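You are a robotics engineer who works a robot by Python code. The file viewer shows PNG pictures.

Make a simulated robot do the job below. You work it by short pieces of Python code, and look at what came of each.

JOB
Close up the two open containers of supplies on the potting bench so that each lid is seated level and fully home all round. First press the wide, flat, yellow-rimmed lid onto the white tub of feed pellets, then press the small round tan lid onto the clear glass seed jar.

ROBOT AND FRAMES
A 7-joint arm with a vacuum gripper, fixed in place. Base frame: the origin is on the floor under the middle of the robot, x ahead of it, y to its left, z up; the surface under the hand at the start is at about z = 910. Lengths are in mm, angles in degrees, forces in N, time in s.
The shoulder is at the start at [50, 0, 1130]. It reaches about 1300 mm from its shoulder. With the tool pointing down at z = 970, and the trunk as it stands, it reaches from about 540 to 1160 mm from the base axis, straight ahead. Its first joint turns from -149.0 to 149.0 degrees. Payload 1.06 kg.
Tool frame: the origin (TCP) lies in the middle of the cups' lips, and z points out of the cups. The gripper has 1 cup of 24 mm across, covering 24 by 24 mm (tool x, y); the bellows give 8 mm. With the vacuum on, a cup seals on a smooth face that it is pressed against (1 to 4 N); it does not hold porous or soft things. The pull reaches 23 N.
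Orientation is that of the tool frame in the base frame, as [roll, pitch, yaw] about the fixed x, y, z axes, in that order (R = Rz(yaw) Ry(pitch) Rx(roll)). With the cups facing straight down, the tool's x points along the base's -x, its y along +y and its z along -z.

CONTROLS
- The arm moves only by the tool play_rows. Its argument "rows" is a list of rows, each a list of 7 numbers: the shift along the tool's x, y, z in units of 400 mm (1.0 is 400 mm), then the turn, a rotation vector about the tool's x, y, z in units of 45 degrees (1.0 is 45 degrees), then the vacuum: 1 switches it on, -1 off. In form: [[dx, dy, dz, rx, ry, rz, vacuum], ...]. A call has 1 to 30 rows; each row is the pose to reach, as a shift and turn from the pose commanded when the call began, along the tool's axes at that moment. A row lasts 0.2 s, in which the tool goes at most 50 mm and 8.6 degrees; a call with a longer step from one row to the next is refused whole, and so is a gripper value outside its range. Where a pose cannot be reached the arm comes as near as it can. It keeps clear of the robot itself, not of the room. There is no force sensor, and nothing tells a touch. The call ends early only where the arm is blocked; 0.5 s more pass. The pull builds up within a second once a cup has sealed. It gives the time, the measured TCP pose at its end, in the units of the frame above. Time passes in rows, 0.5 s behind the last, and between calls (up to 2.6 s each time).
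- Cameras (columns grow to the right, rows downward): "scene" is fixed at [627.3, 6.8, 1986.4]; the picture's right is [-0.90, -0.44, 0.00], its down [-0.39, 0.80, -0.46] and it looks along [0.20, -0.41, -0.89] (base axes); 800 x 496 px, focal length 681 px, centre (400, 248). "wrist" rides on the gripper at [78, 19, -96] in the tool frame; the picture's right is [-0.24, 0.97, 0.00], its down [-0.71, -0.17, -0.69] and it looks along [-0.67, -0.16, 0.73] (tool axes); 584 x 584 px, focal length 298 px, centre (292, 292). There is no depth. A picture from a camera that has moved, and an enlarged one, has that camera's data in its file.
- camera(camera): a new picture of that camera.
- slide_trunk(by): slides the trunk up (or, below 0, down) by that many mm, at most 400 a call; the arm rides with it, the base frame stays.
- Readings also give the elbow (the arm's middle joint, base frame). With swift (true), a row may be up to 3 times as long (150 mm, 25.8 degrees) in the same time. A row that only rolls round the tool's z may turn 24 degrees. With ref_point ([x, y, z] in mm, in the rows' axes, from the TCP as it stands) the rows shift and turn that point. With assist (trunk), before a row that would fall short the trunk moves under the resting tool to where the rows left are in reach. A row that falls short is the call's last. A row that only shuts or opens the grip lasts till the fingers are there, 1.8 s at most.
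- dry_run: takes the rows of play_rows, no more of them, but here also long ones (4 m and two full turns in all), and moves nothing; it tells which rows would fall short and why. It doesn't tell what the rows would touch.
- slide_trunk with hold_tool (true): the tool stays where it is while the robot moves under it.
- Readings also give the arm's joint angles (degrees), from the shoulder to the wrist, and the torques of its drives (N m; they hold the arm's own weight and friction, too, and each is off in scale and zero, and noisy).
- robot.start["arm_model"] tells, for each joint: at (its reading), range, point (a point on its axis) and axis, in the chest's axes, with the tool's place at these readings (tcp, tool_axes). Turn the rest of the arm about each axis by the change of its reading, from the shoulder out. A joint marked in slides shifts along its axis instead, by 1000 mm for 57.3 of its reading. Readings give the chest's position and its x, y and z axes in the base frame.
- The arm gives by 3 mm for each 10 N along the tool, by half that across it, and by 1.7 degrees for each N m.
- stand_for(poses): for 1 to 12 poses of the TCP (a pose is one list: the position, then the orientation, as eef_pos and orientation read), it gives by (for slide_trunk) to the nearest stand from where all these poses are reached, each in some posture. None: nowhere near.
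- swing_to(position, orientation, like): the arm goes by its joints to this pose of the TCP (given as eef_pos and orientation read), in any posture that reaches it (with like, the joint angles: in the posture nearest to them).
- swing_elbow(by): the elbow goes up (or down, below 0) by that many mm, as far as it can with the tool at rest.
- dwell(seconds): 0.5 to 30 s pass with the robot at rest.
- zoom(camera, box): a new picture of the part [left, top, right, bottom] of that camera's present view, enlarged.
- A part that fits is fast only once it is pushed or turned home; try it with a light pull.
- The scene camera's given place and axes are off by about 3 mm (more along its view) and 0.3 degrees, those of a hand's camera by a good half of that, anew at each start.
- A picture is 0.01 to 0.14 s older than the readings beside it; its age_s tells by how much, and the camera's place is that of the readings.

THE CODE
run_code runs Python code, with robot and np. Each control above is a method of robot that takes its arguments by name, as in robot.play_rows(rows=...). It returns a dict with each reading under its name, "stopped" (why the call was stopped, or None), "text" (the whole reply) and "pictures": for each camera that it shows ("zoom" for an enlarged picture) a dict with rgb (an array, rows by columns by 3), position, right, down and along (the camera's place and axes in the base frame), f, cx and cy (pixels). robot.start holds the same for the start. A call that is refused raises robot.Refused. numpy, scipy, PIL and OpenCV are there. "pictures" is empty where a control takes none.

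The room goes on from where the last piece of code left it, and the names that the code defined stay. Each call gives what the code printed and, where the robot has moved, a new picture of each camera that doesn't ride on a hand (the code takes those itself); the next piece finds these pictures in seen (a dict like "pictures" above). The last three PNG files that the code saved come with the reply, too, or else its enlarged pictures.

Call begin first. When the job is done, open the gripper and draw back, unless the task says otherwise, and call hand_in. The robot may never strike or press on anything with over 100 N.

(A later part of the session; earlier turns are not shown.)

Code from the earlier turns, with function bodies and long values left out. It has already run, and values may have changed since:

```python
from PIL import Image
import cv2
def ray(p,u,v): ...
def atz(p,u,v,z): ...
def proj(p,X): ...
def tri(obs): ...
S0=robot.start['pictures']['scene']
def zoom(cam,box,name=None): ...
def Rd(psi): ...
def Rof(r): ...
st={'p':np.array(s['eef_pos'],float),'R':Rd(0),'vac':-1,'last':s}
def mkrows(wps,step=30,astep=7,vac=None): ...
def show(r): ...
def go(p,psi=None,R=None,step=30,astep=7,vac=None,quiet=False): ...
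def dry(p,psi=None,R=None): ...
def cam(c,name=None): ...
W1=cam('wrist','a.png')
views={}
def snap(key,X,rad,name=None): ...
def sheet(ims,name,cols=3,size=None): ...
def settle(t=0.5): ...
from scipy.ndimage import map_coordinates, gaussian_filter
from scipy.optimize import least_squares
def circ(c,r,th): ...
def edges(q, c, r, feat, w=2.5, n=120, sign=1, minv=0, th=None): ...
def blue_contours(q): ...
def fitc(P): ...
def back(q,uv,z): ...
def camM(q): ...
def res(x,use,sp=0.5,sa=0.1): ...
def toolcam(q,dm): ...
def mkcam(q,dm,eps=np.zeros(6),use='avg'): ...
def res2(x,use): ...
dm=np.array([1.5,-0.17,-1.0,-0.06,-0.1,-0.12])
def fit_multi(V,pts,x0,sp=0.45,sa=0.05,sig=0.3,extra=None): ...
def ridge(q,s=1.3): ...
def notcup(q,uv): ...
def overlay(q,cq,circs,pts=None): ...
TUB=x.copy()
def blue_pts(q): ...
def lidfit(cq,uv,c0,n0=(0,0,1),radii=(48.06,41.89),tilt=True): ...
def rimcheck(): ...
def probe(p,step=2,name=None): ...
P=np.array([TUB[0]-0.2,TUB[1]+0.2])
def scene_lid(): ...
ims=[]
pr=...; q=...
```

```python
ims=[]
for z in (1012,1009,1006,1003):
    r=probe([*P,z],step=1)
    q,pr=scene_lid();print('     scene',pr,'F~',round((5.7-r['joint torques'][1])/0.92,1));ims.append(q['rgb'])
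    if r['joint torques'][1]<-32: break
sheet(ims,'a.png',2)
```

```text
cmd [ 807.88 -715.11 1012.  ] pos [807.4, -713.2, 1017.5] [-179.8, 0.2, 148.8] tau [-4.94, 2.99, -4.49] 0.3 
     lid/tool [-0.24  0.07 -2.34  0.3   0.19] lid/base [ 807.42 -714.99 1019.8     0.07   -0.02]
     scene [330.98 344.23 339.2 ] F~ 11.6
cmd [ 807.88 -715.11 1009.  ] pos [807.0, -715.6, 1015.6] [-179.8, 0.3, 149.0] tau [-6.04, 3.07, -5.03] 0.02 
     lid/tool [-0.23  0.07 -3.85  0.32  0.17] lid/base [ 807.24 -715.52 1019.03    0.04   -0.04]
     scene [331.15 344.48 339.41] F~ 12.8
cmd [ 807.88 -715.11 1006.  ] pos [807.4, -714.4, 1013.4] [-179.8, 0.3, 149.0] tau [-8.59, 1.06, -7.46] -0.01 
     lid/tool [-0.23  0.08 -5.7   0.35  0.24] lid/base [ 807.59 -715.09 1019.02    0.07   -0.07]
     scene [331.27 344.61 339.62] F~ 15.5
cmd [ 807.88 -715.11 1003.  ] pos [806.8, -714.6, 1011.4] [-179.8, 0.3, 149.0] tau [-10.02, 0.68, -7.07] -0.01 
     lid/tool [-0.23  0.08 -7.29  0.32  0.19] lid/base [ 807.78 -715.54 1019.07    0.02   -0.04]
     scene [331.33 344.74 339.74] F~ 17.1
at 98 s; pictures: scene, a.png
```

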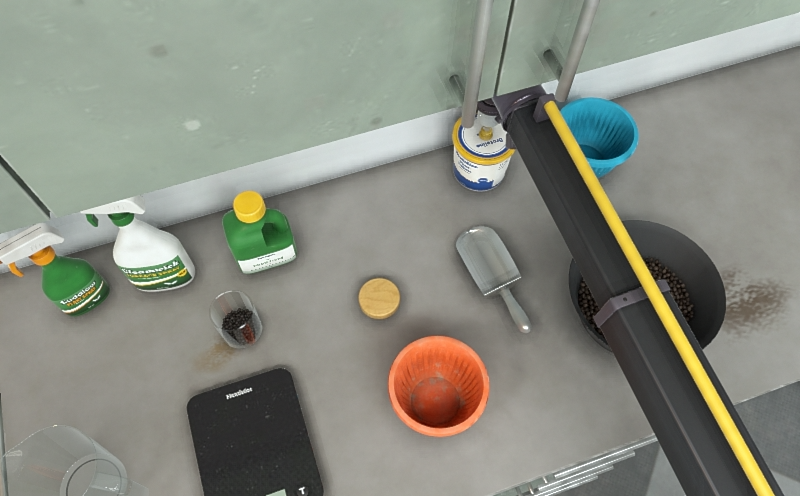

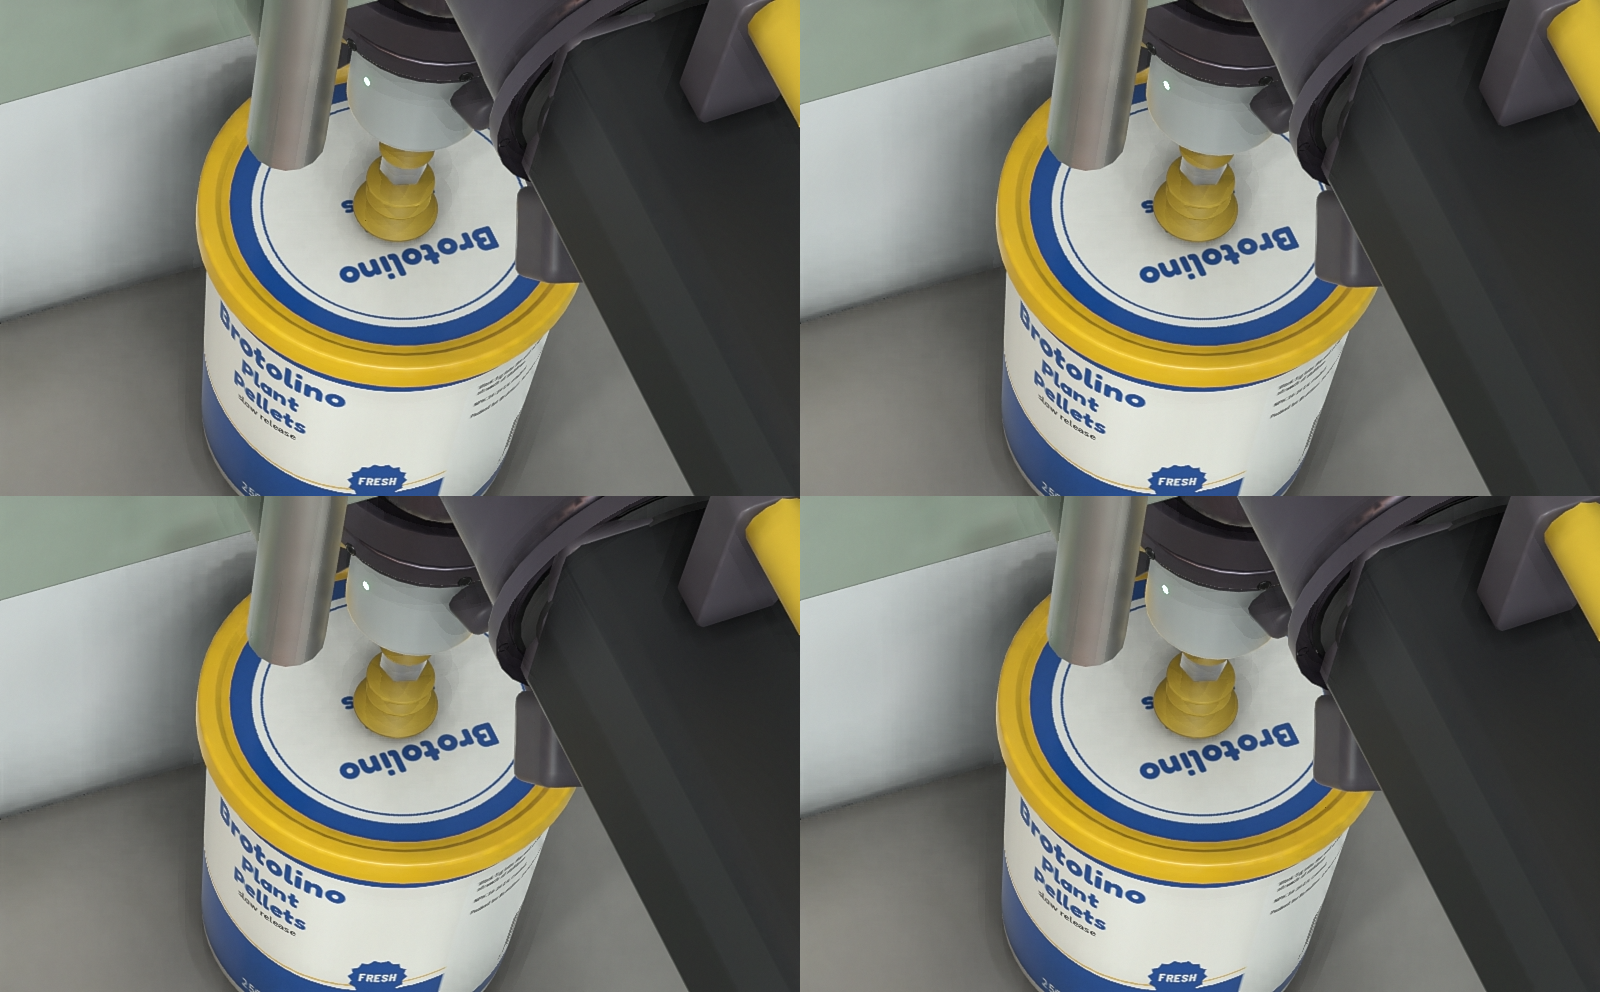

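```python
ims=[]
for z in (1001,999,997,995):
    r=probe([*P,z],step=1)
    q,pr=scene_lid();print('     scene',pr,'F~',round((5.7-r['joint torques'][1])/0.92,1),'defl',round(r['eef_pos'][2]-z,1));ims.append(q['rgb'])
    if r['joint torques'][1]<-36: break
sheet(ims,'a.png',2)
```

```text
cmd [ 807.88 -715.11 1001.  ] pos [806.8, -714.5, 1011.1] [-179.8, 0.4, 149.0] tau [-12.83, -0.34, -8.33] -0.19 
     lid/tool [-0.23  0.09 -7.53  0.35  0.19] lid/base [ 807.8  -715.47 1019.03   -0.01   -0.02]
     scene [331.54 344.88 339.85] F~ 20.1 defl 10.1
cmd [ 807.88 -715.11  999.  ] pos [806.8, -714.5, 1011.0] [-179.8, 0.4, 149.0] tau [-15.94, -0.41, -7.53] -0.17 
     lid/tool [-0.22  0.08 -7.63  0.42  0.19] lid/base [ 807.79 -715.42 1019.02    0.04   -0.03]
     scene [331.66 345.05 340.05] F~ 23.5 defl 12.0
cmd [ 807.88 -715.11  997.  ] pos [806.8, -714.4, 1011.0] [-179.8, 0.4, 149.0] tau [-17.84, -1.36, -8.43] -0.1 
     lid/tool [-0.22  0.08 -7.67  0.42  0.2 ] lid/base [ 806.99 -715.06 1018.56    0.03   -0.02]
     scene [331.94 345.22 340.2 ] F~ 25.6 defl 14.0
cmd [ 807.88 -715.11  995.  ] pos [806.3, -714.8, 1012.1] [-179.8, 0.4, 149.0] tau [-22.76, -1.79, -9.61] -0.36 
     lid/tool [-0.2   0.08 -7.83  0.49  0.19] lid/base [ 806.66 -715.2  1019.17    0.07   -0.04]
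     scene [332.16 345.44 340.43] F~ 30.9 defl 17.1
at 103 s; pictures: scene, a.png
```

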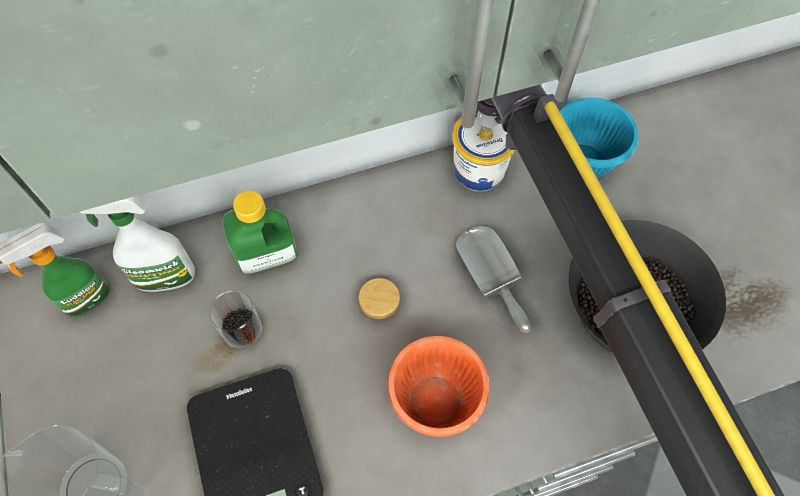

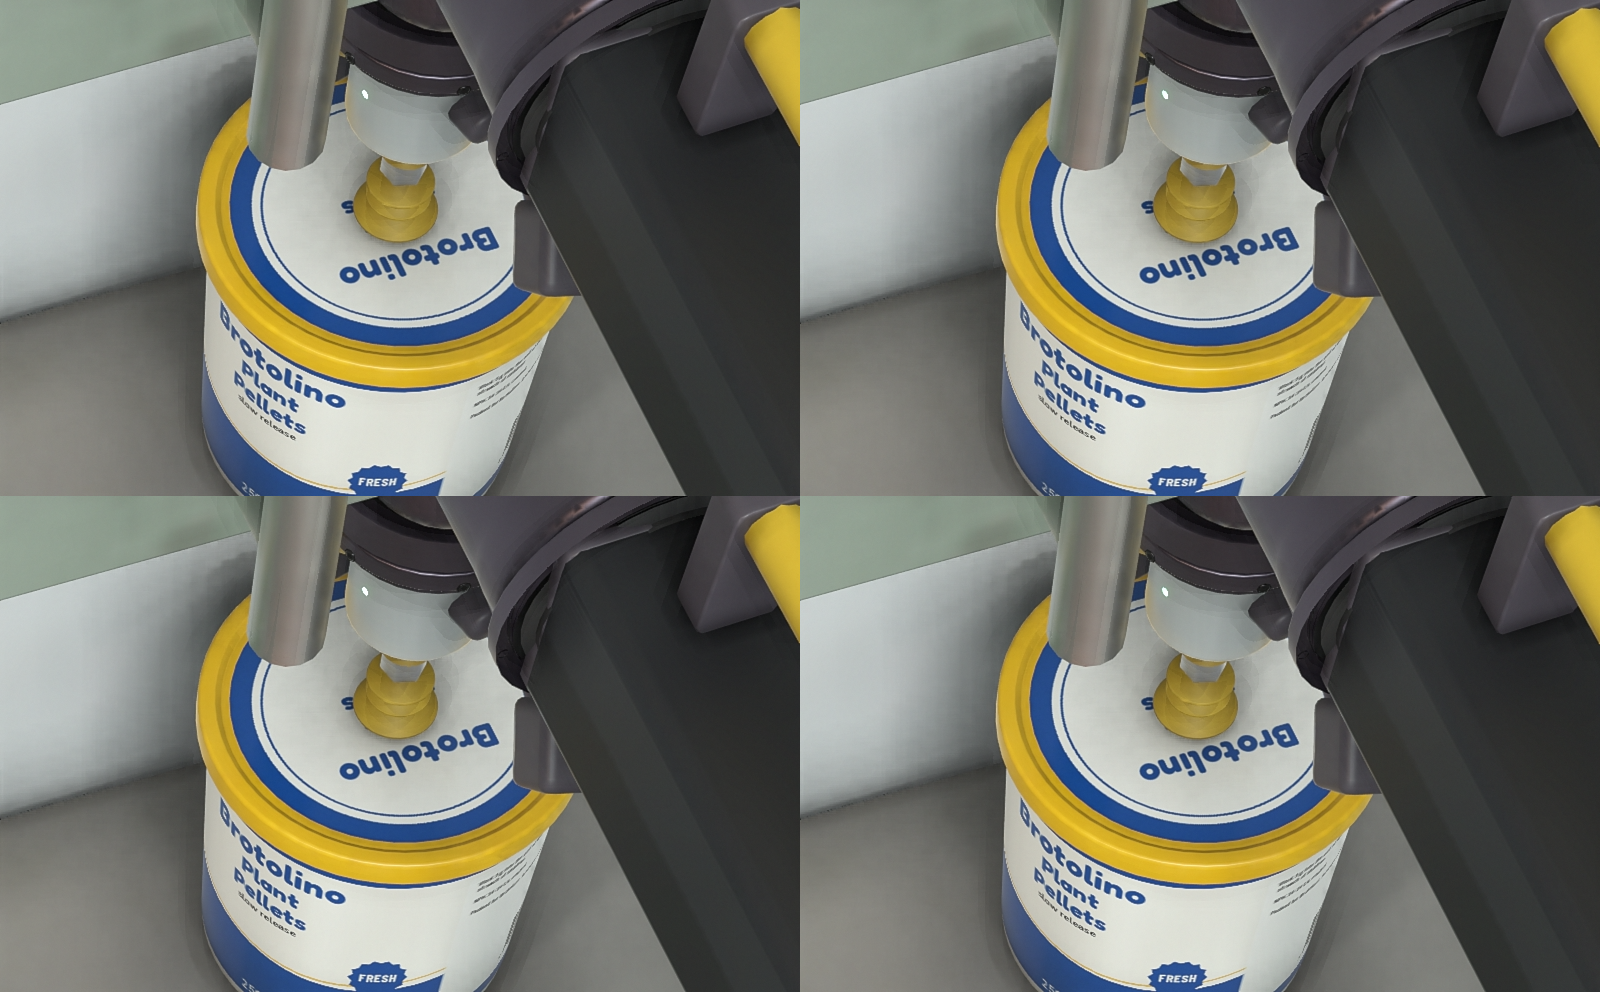

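```python
def tub_track():
    q=zoom('scene',[420,112,553,195]);g=q['rgb'].astype(np.float32).mean(2)
    return q,g
def shift(g0,g1,box):
    x0,y0,x1,y1=box;T=g0[y0:y1,x0:x1];R=cv2.matchTemplate(g1[y0-25:y1+25,x0-25:x1+25],T,cv2.TM_CCOEFF_NORMED)
    j,i=np.unravel_index(R.argmax(),R.shape)
    def sub(a,b,c): return (a-c)/(2*(a-2*b+c))
    try: return np.array([i-25+sub(*R[j,i-1:i+2]),j-25+sub(*R[j-1:j+2,i])])
    except Exception: return np.array([i-25,j-25.])
go([*P,1018],step=3,quiet=True);r=probe([*P,1019.5],step=1)
q0,g0=tub_track();ims=[q0['rgb']];print(scene_lid()[1])
for z in (1022,1024,1026):
    r=probe([*P,z],step=1)
    q,g=tub_track();ims.append(q['rgb'])
    print('     tub shift',shift(g0,g,(345,385,445,425)),'lid text shift',shift(g0,g,(335,185,400,215)),scene_lid()[1])
sheet(ims,'a.png',2)
```

```text
cmd [ 807.88 -715.11 1019.5 ] pos [807.4, -714.1, 1019.4] [-179.8, 0.1, 149.0] tau [6.43, 4.55, -2.73] 0.41 
     lid/tool [-0.21  0.07 -5.17  0.21  0.09] lid/base [ 807.69 -714.57 1024.55    0.18    0.07]
[320.7  334.5  330.05]
cmd [ 807.88 -715.11 1022.  ] pos [807.4, -715.0, 1021.8] [-179.8, 0.1, 149.0] tau [6.42, 5.97, -3.18] 0.3 
     lid/tool [-0.24  0.07 -3.98  0.17  0.1 ] lid/base [ 808.31 -715.04 1025.92    0.09    0.03]
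     tub shift [-2.96 -2.76] lid text shift [-3.21 -2.9 ] [319.04 331.89 326.36]
cmd [ 807.88 -715.11 1024.  ] pos [808.0, -714.3, 1023.5] [-179.8, 0.1, 149.0] tau [6.45, 3.81, -2.73] 0.32 
     lid/tool [-0.24  0.07 -3.18  0.18  0.09] lid/base [ 808.26 -715.39 1026.57    0.09    0.05]
     tub shift [-1.6  -4.78] lid text shift [-1.74 -5.27] [316.28 329.45 324.44]
cmd [ 807.88 -715.11 1026.  ] pos [808.2, -713.6, 1025.9] [-179.8, 0.1, 149.0] tau [6.32, 4.32, -2.84] 0.34 
     lid/tool [-0.25  0.07 -2.46  0.16  0.14] lid/base [ 808.32 -715.24 1028.4     0.12    0.02]
     tub shift [-1.05 -5.94] lid text shift [-1.25 -6.56] [314.76 328.09 323.3 ]
at 110 s; pictures: scene, a.png
```

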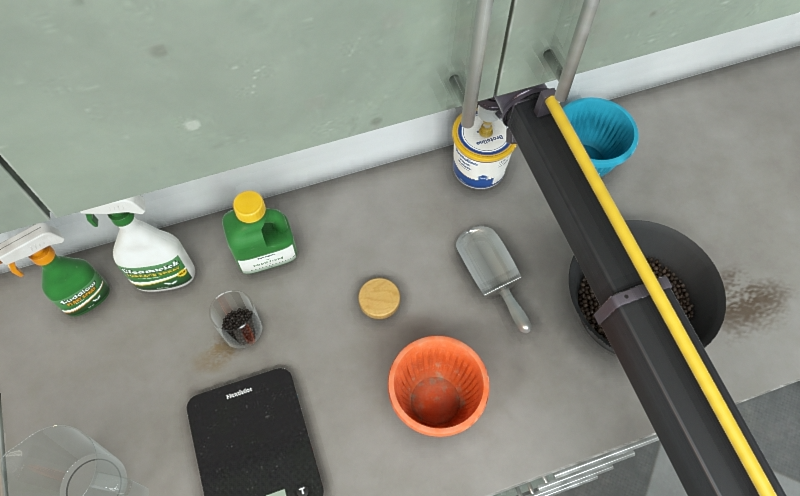

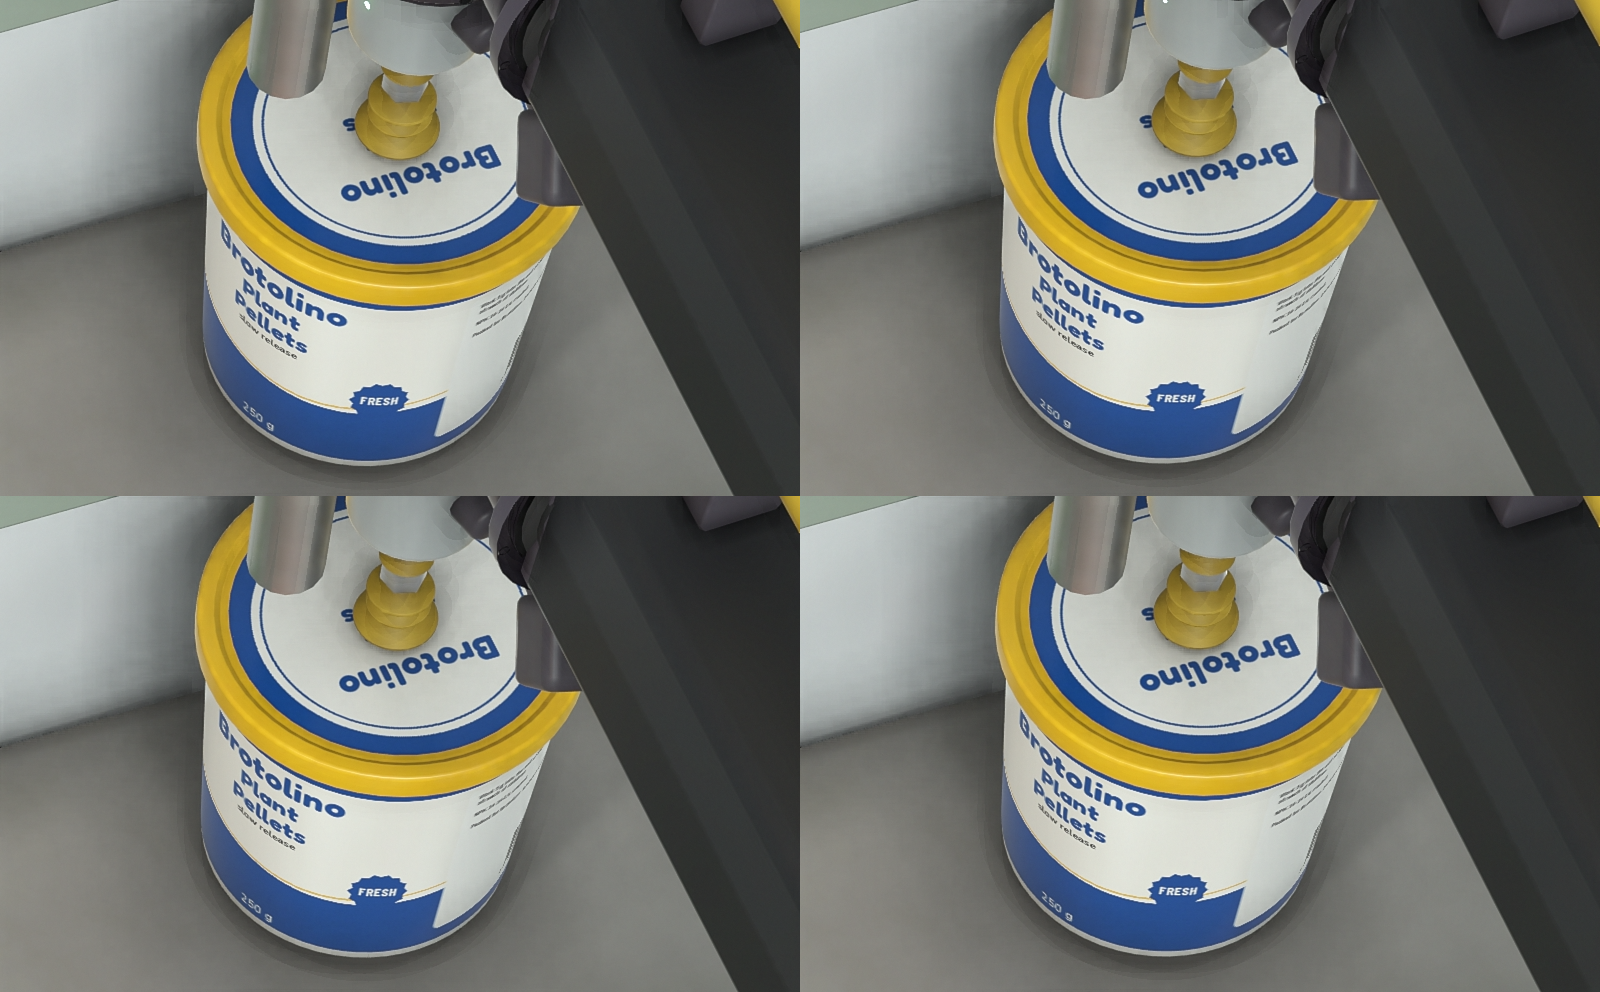

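```python
r=probe([*P,1018],step=1)
r=probe([*P,1008],step=1.5);print(scene_lid()[1])
r=probe([*P,998],step=1.5);print(scene_lid()[1])
settle(1.0);print(scene_lid()[1])
go([*P,1004],step=3,quiet=True)
go([*P,1004],vac=-1,quiet=True);show(settle(1.5));print(scene_lid()[1])
go([*P,1030],step=3);print(scene_lid()[1])
go([*P,1080],step=10);print(scene_lid()[1])
q=snap('done',[*P,1019],70,'a.png');print(lidfit(mkcam(q,dm),blue_pts(q),[*P,1019]))
zoom('scene',[420,105,553,195],'b.png')
```

```text
cmd [ 807.88 -715.11 1018.  ] pos [807.6, -714.8, 1018.1] [-179.8, 0.1, 148.9] tau [3.89, 4.51, -2.93] 0.33 
     lid/tool [-0.27  0.07 -1.56  0.17  0.17] lid/base [ 807.68 -715.07 1019.2     0.08   -0.01]
cmd [ 807.88 -715.11 1008.  ] pos [807.7, -714.2, 1016.4] [-179.8, 0.3, 149.0] tau [-7.72, 2.79, -5.05] 0.33 
     lid/tool [-0.23  0.08 -3.75  0.4   0.22] lid/base [ 807.74 -715.26 1019.17    0.07   -0.15]
[332.66 345.54 339.98]
cmd [ 807.88 -715.11  998.  ] pos [808.0, -714.5, 1011.4] [-179.8, 0.4, 149.0] tau [-17.84, -1.88, -9.83] -0.29 
     lid/tool [-0.23  0.07 -7.68  0.39  0.18] lid/base [ 795.9  -702.88 1008.73 -150.29  164.39]
[333.18 346.06 340.5 ]
[333.3  346.14 340.65]
t 120.0 pos [807.9, -714.5, 1011.9] ori [-180.0, 0.0, 149.0] err [0.02 0.61 7.9 ] stopped None
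   q [43.3, 94.0, 16.0, 16.4, 0.0, -94.1, -12.3] tau [-1.75, 13.73, 4.76, -2.57, -0.39, 0.33, 0.04] chest 1129.4
[332.95 345.88 340.37]
t 122.1 pos [808.3, -715.6, 1029.7] ori [179.9, -0.1, 149.0] err [ 0.42 -0.49 -0.3 ] stopped None
   q [43.3, 95.1, 16.1, 16.4, 0.1, -95.3, -12.3] tau [-2.76, 26.54, 6.67, -0.69, -0.24, 0.33, 0.03] chest 1130.9
[330.34 343.13 337.46]
t 123.5 pos [807.9, -715.3, 1081.2] ori [179.9, -0.1, 149.0] err [ 0.02 -0.19  1.2 ] stopped None
   q [43.3, 97.9, 16.2, 16.6, 0.1, -98.0, -12.3] tau [-2.6, 27.31, 8.91, 0.31, -0.14, 0.37, 0.13] chest 1130.9
[330.31 343.09 337.49]
(array([ 808.27, -716.16, 1019.71,    0.01,   -0.03]), 0.0635846612575186)
at 123 s; pictures: scene, a.png, b.png
```

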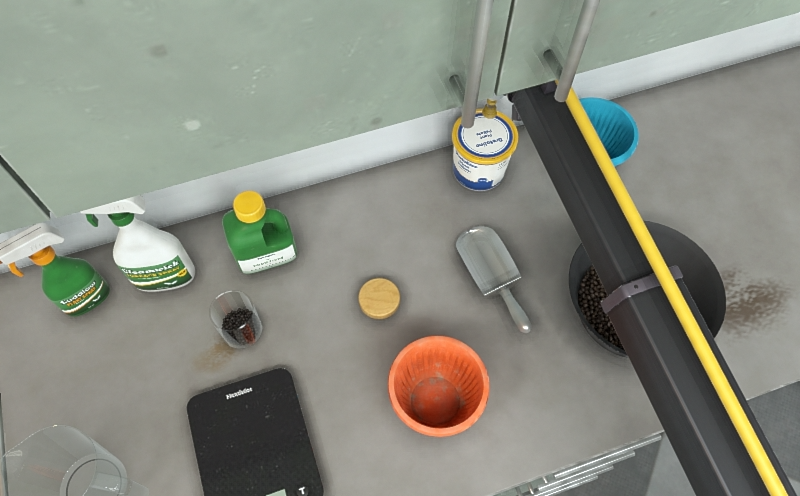

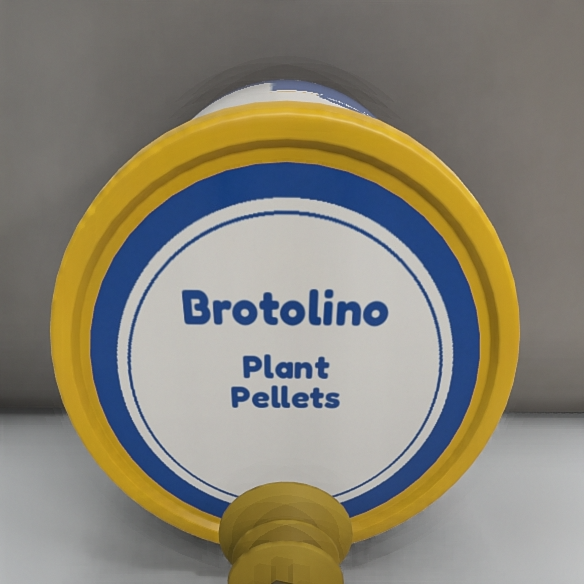

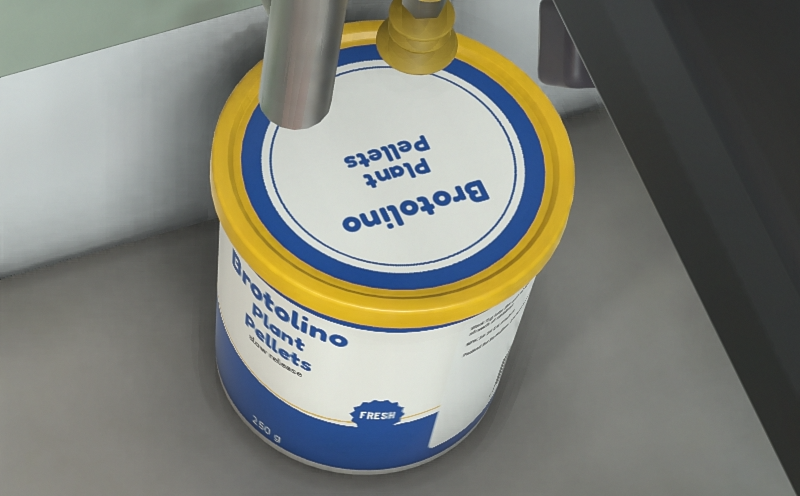

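```python
go([700,-630,1080],-31,quiet=True)
go([700,-630,1010],-5,step=20,quiet=True);show(settle())
snap('done',[*P,990],85,'a.png')
go([700,-630,1120],-5,quiet=True)
TL=np.array([859,-390,928.])
go([859,-420,1120],0,quiet=True)
for (x,y,z,psi) in [(859,-390,1100,0),(859,-390,1050,50),(859,-390,1050,-30),(859,-390,1050,-100),(859,-390,1050,-170),(859,-390,1020,110)]:
    if psi==110: go([859,-390,1050],-30,quiet=True)
    go([x,y,z],psi,quiet=True); show(settle()); snap('tl',TL,48)
sheet([q['rgb'] for q in views['tl']],'b.png',3,(450,450))
```

```text
t 126.7 pos [700.0, -628.5, 1008.1] ori [-180.0, 0.0, 174.8] err [ 0.   1.5 -1.9] stopped None
   q [44.0, 94.5, 12.1, 12.4, -0.1, -94.5, -38.9] tau [-3.11, 23.76, 6.28, -1.26, -0.25, 0.29, 0.11] chest 1130.9
t 131.9 pos [858.1, -389.4, 1101.4] ori [-179.6, -0.1, 179.8] err [-0.9  0.6  1.4] stopped None
   q [25.6, 100.4, 12.2, 12.5, -0.3, -100.3, -25.6] tau [-2.24, 23.25, 10.35, 2.2, -0.15, 0.35, 0.09] chest 1130.9
t 134.4 pos [858.8, -390.0, 1048.1] ori [-180.0, 0.0, -130.1] err [-0.2  0.  -1.9] stopped None
   q [25.7, 97.1, 12.0, 12.3, -0.2, -97.0, -75.6] tau [-1.68, 24.0, 8.05, 0.43, -0.19, 0.43, 0.08] chest 1130.9
t 137.7 pos [858.9, -388.9, 1049.0] ori [-179.9, 0.1, 150.0] err [-0.1  1.1 -1. ] stopped None
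   q [25.8, 97.1, 12.0, 12.3, 0.0, -96.9, 4.2] tau [-2.27, 22.92, 8.27, -0.12, -0.23, 0.29, 0.03] chest 1130.9
t 140.5 pos [858.5, -390.0, 1048.5] ori [-179.9, 0.3, 79.9] err [-0.5  0.  -1.5] stopped None
   q [25.7, 97.2, 12.0, 12.3, -0.2, -97.3, 74.3] tau [-2.7, 24.14, 7.64, 0.19, -0.16, 0.43, 0.04] chest 1130.9
t 143.3 pos [859.2, -389.1, 1050.2] ori [179.8, 0.1, 9.9] err [0.2 0.9 0.2] stopped None
   q [25.6, 97.2, 12.0, 12.3, -0.2, -97.1, 144.4] tau [-2.5, 23.09, 8.98, 0.46, -0.27, 0.41, 0.03] chest 1130.9
t 152.7 pos [859.0, -389.6, 1019.5] ori [-179.9, 0.1, -69.9] err [ 0.   0.4 -0.5] stopped None
   q [25.8, 95.3, 12.0, 12.2, 0.1, -95.3, -135.7] tau [-2.25, 23.54, 7.12, -0.62, -0.28, 0.4, 0.07] chest 1130.9
at 153 s; pictures: scene, a.png, b.png
```

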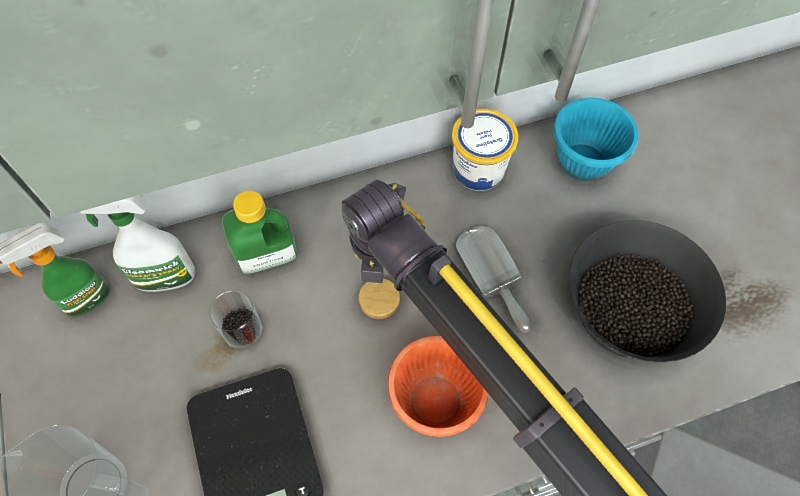

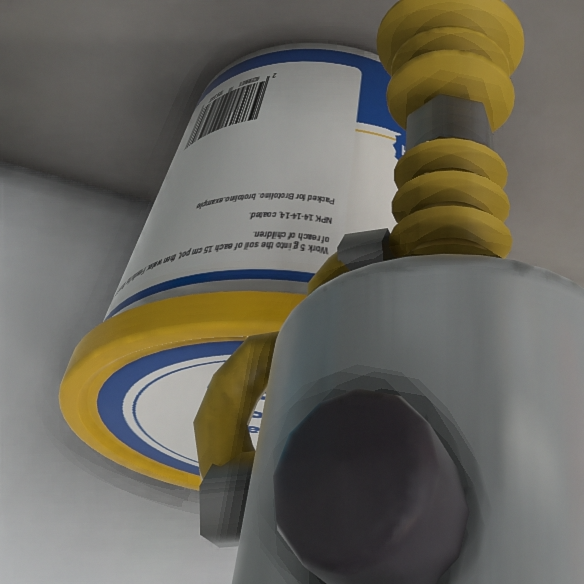

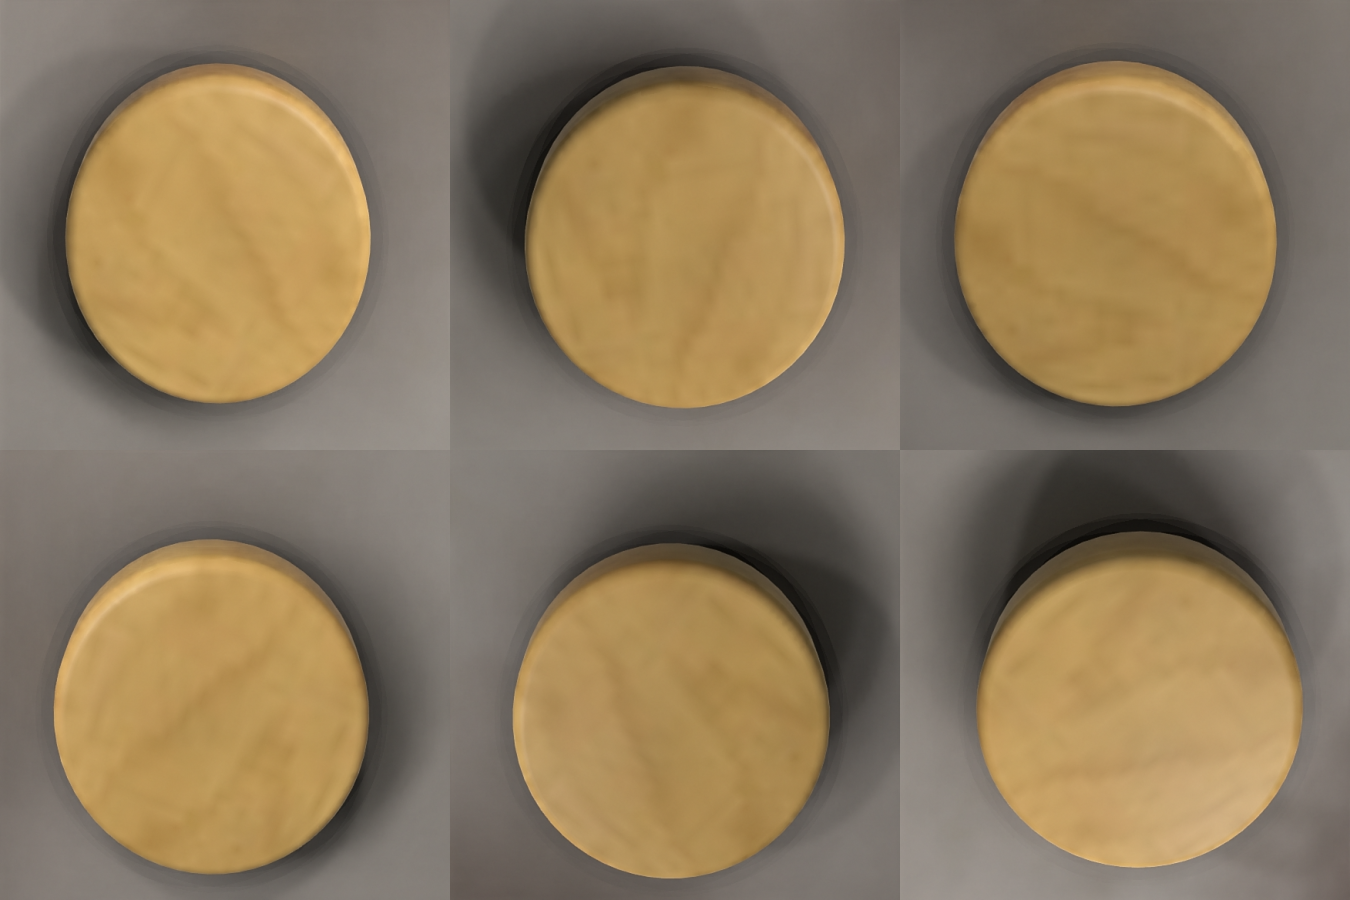

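```python
def tan_contour(q,thr=0.22):
    im=gaussian_filter(q['rgb'].astype(float),(0.7,0.7,0));f=(im[...,0]-im[...,2])/(im[...,0]+im[...,2]+1)
    m=(f>thr).astype(np.uint8)
    n,lab,stt,_=cv2.connectedComponentsWithStats(m);k=lab[m.shape[0]//2-60,m.shape[1]//2]
    if k==0: k=1+np.argmax(stt[1:,4])
    return max(cv2.findContours((lab==k).astype(np.uint8),cv2.RETR_EXTERNAL,cv2.CHAIN_APPROX_NONE)[0],key=cv2.contourArea)[:,0,:]+0.5
V=views['tl'];far=[];near=[]
for q in V:
    c=tan_contour(q,0.17)[::8];cq=mkcam(q,dm);Pp=back(cq,c,928)[:,:2]-TL[:2]
    dcam=cq['position'][:2]-TL[:2];dcam/=np.linalg.norm(dcam);cs=Pp@dcam/np.linalg.norm(Pp,axis=1)
    far.append(c[cs<0.25]);near.append(c[cs>0.6])
xf,Ef,sd=fit_multi(V,far,[859,-390,930,35]);print('top',xf,sd)
xn,En,sd=fit_multi(V,near,[859,-390,920,35]);print('bottom',xn,sd)
for q,p in zip(V,far): print(np.round(fitc(back(mkcam(q,dm),p,xf[2])),2))
sheet([overlay(q,mkcam(q,dm,e),[xf],np.r_[p,n]) for q,e,p,n in zip(V,Ef,far,near)],'a.png',3,(450,450))
# orange pot rim
so=np.array([(389,385),(489,387),(439,336),(439,436),(403,351),(475,422)],float)
wo=np.array([(388,200),(520,69),(470,257),(583,150),(420,135),(540,220)],float)
f=least_squares(lambda x:np.r_[np.linalg.norm(back(S0,so,x[2])[:,:2]-x[:2],axis=1)-x[3],np.linalg.norm(back(W1,wo,x[2])[:,:2]-x[:2],axis=1)-x[3]],[700,-271,1010,75]);print('orange',f.x)
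```

```text
top [ 855.63 -389.36  934.39   34.75] [0.2  0.19 0.53 0.09]
bottom [ 855.72 -389.42  921.36   34.68] [0.19 0.19 0.67 0.1 ]
[ 855.81 -390.26   34.79    0.07]
[ 855.38 -388.74   34.79    0.08]
[ 855.52 -388.9    34.76    0.06]
[ 855.54 -389.81   34.73    0.07]
[ 856.01 -389.15   34.77    0.1 ]
[ 855.64 -389.46   34.67    0.06]
orange [ 701.18 -274.08 1006.61   74.19]
at 153 s; pictures: a.png
```

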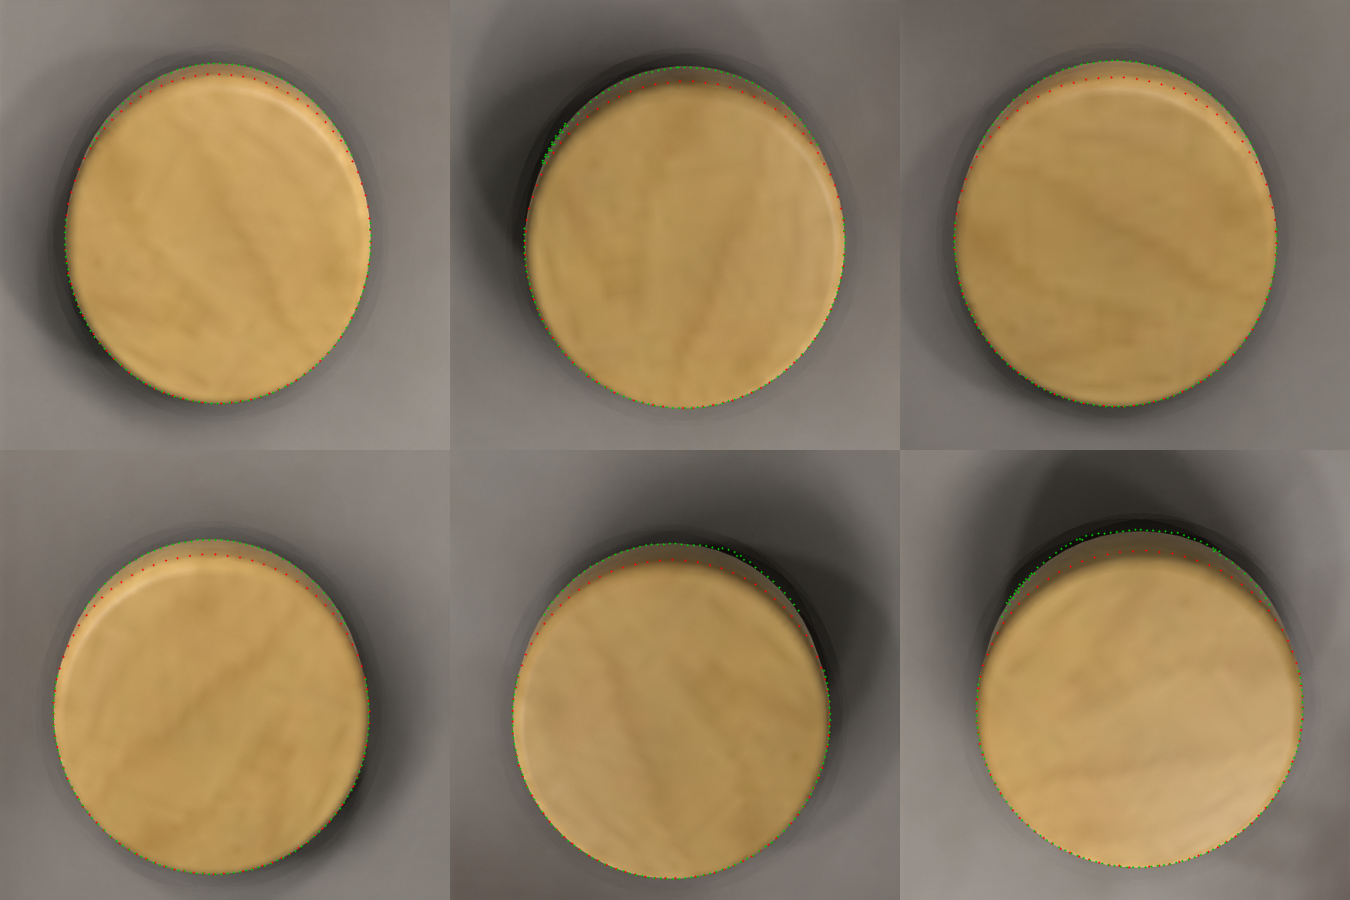

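```python
TAN=xf.copy()
print('green cap',tri([(S0,248,203),(W1,381,450)]))
print('white spray head',tri([(S0,112,205),(W1,468,532)]))
print('white spray neck',tri([(S0,120,217),(W1,461,503)]))
print('jar rim',tri([(S0,231,314),(W1,456,374)]))
print('green base',atz(S0,262,250,910),'white base',atz(S0,160,268,910))
go([859,-390,1120],20,quiet=True)
go([960,-240,1120],0);settle()
JR=np.array([1040,-237,990.])
q=snap('jar',JR,60,'a.png');Image.fromarray(q['full']['rgb']).save('b.png')
```

```text
green cap (array([1082.36, -384.53, 1075.96]), [0.4188280598546442, 0.41882805985464105])
white spray head (array([1214.6 , -267.22, 1159.62]), [5.4131667782533945, 5.413166778253361])
white spray neck (array([1216.34, -264.99, 1122.46]), [2.6723722304144437, 2.6723722304144917])
jar rim (array([1046.42, -240.99,  981.73]), [2.3504875300130115, 2.350487530013226])
green base [1091.36 -384.15  910.  ] white base [1233.45 -275.18  910.  ]
t 157.7 pos [959.1, -238.4, 1119.9] ori [-179.7, 0.0, 179.9] err [-0.9  1.6 -0.1] stopped None
   q [14.7, 101.0, 13.6, 13.8, -0.2, -101.0, -14.6] tau [-1.83, 25.83, 10.79, 1.67, -0.22, 0.41, -0.02] chest 1130.9
at 158 s; pictures: scene, a.png, b.png
```

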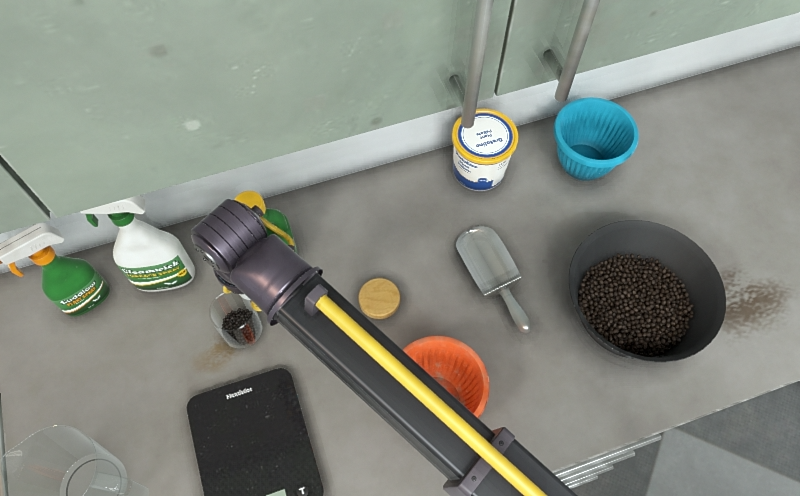

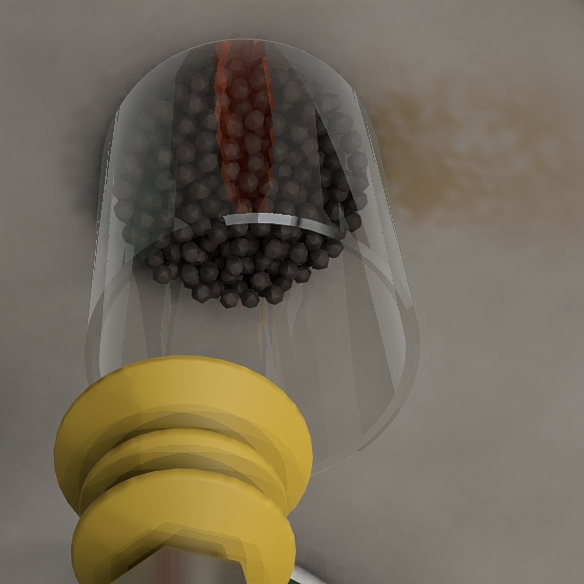

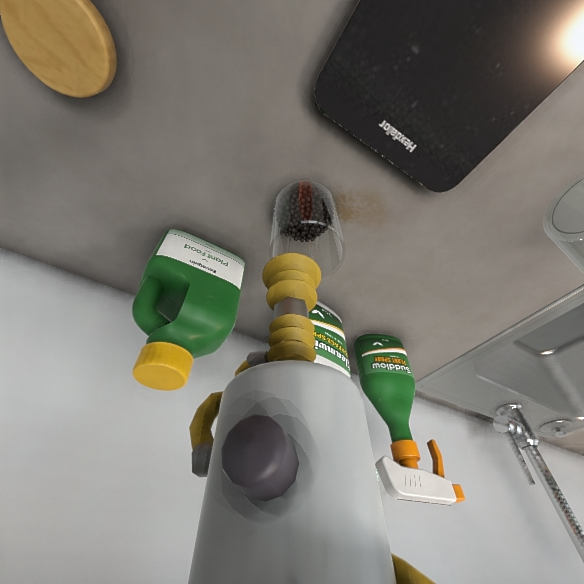

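```python
JR=np.array([1040,-237,995.])
for (x,y,z,psi) in [(1040,-237,1100,0),(1040,-237,1065,0),(1040,-237,1065,60),(1040,-237,1065,-45),(1040,-237,1065,-95),(1020,-215,1050,10),(1030,-260,1060,-20),(1020,-237,1100,-20)]:
    go([x,y,z],psi,quiet=True); show(settle()); snap('jar',JR,46)
sheet([q['rgb'] for q in views['jar'][1:5]],'a.png',2)
sheet([q['rgb'] for q in views['jar'][5:9]],'b.png',2)
```

```text
t 159.8 pos [1039.5, -236.1, 1099.7] ori [-179.9, 0.2, 179.8] err [-0.5  0.9 -0.3] stopped None
   q [13.4, 99.1, 15.7, 15.8, 0.0, -98.9, -13.2] tau [-2.57, 27.47, 9.04, 0.56, -0.18, 0.3, 0.01] chest 1130.9
t 161.2 pos [1039.2, -235.1, 1065.4] ori [-179.9, 0.2, 179.8] err [-0.8  1.9  0.4] stopped None
   q [13.4, 97.3, 15.5, 15.7, 0.0, -97.0, -13.2] tau [-2.67, 27.16, 8.29, 1.29, -0.28, 0.24, 0.17] chest 1130.9
t 163.9 pos [1039.1, -238.0, 1063.7] ori [-179.9, 0.3, -120.2] err [-0.9 -1.  -1.3] stopped None
   q [13.5, 97.2, 15.5, 15.7, 0.2, -97.1, -73.4] tau [-1.58, 26.5, 7.56, -0.23, -0.26, 0.37, 0.06] chest 1130.9
t 167.8 pos [1042.2, -235.7, 1065.1] ori [179.9, -0.1, 135.1] err [2.2 1.3 0.1] stopped None
   q [13.5, 97.1, 15.6, 15.7, 0.1, -97.1, 31.5] tau [-2.91, 27.55, 8.09, 0.08, -0.19, 0.37, 0.04] chest 1130.9
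t 170.2 pos [1041.3, -236.4, 1064.2] ori [-180.0, -0.1, 85.1] err [ 1.3  0.6 -0.8] stopped None
   q [13.4, 97.1, 15.6, 15.7, 0.1, -97.1, 81.5] tau [-2.72, 27.05, 6.96, 0.06, -0.24, 0.33, -0.02] chest 1130.9
t 174.1 pos [1021.2, -215.9, 1049.7] ori [179.9, 0.1, -170.2] err [ 1.2 -0.9 -0.3] stopped None
   q [12.5, 96.5, 14.8, 15.0, 0.1, -96.4, -22.4] tau [-2.79, 26.15, 7.86, 0.16, -0.27, 0.34, 0.15] chest 1130.9
t 176.0 pos [1029.8, -260.6, 1060.6] ori [179.9, 0.1, 160.0] err [-0.2 -0.6  0.6] stopped None
   q [14.9, 96.9, 15.4, 15.6, 0.1, -96.9, 5.1] tau [-2.29, 26.51, 7.35, -1.02, -0.23, 0.38, -0.02] chest 1130.9
t 177.3 pos [1019.9, -238.7, 1099.0] ori [179.9, 0.0, 160.0] err [-0.1 -1.7 -1. ] stopped None
   q [13.8, 99.3, 15.2, 15.3, 0.1, -99.2, 6.2] tau [-2.33, 25.72, 10.03, 0.81, -0.29, 0.37, 0.07] chest 1130.9
at 177 s; pictures: scene, a.png, b.png
```

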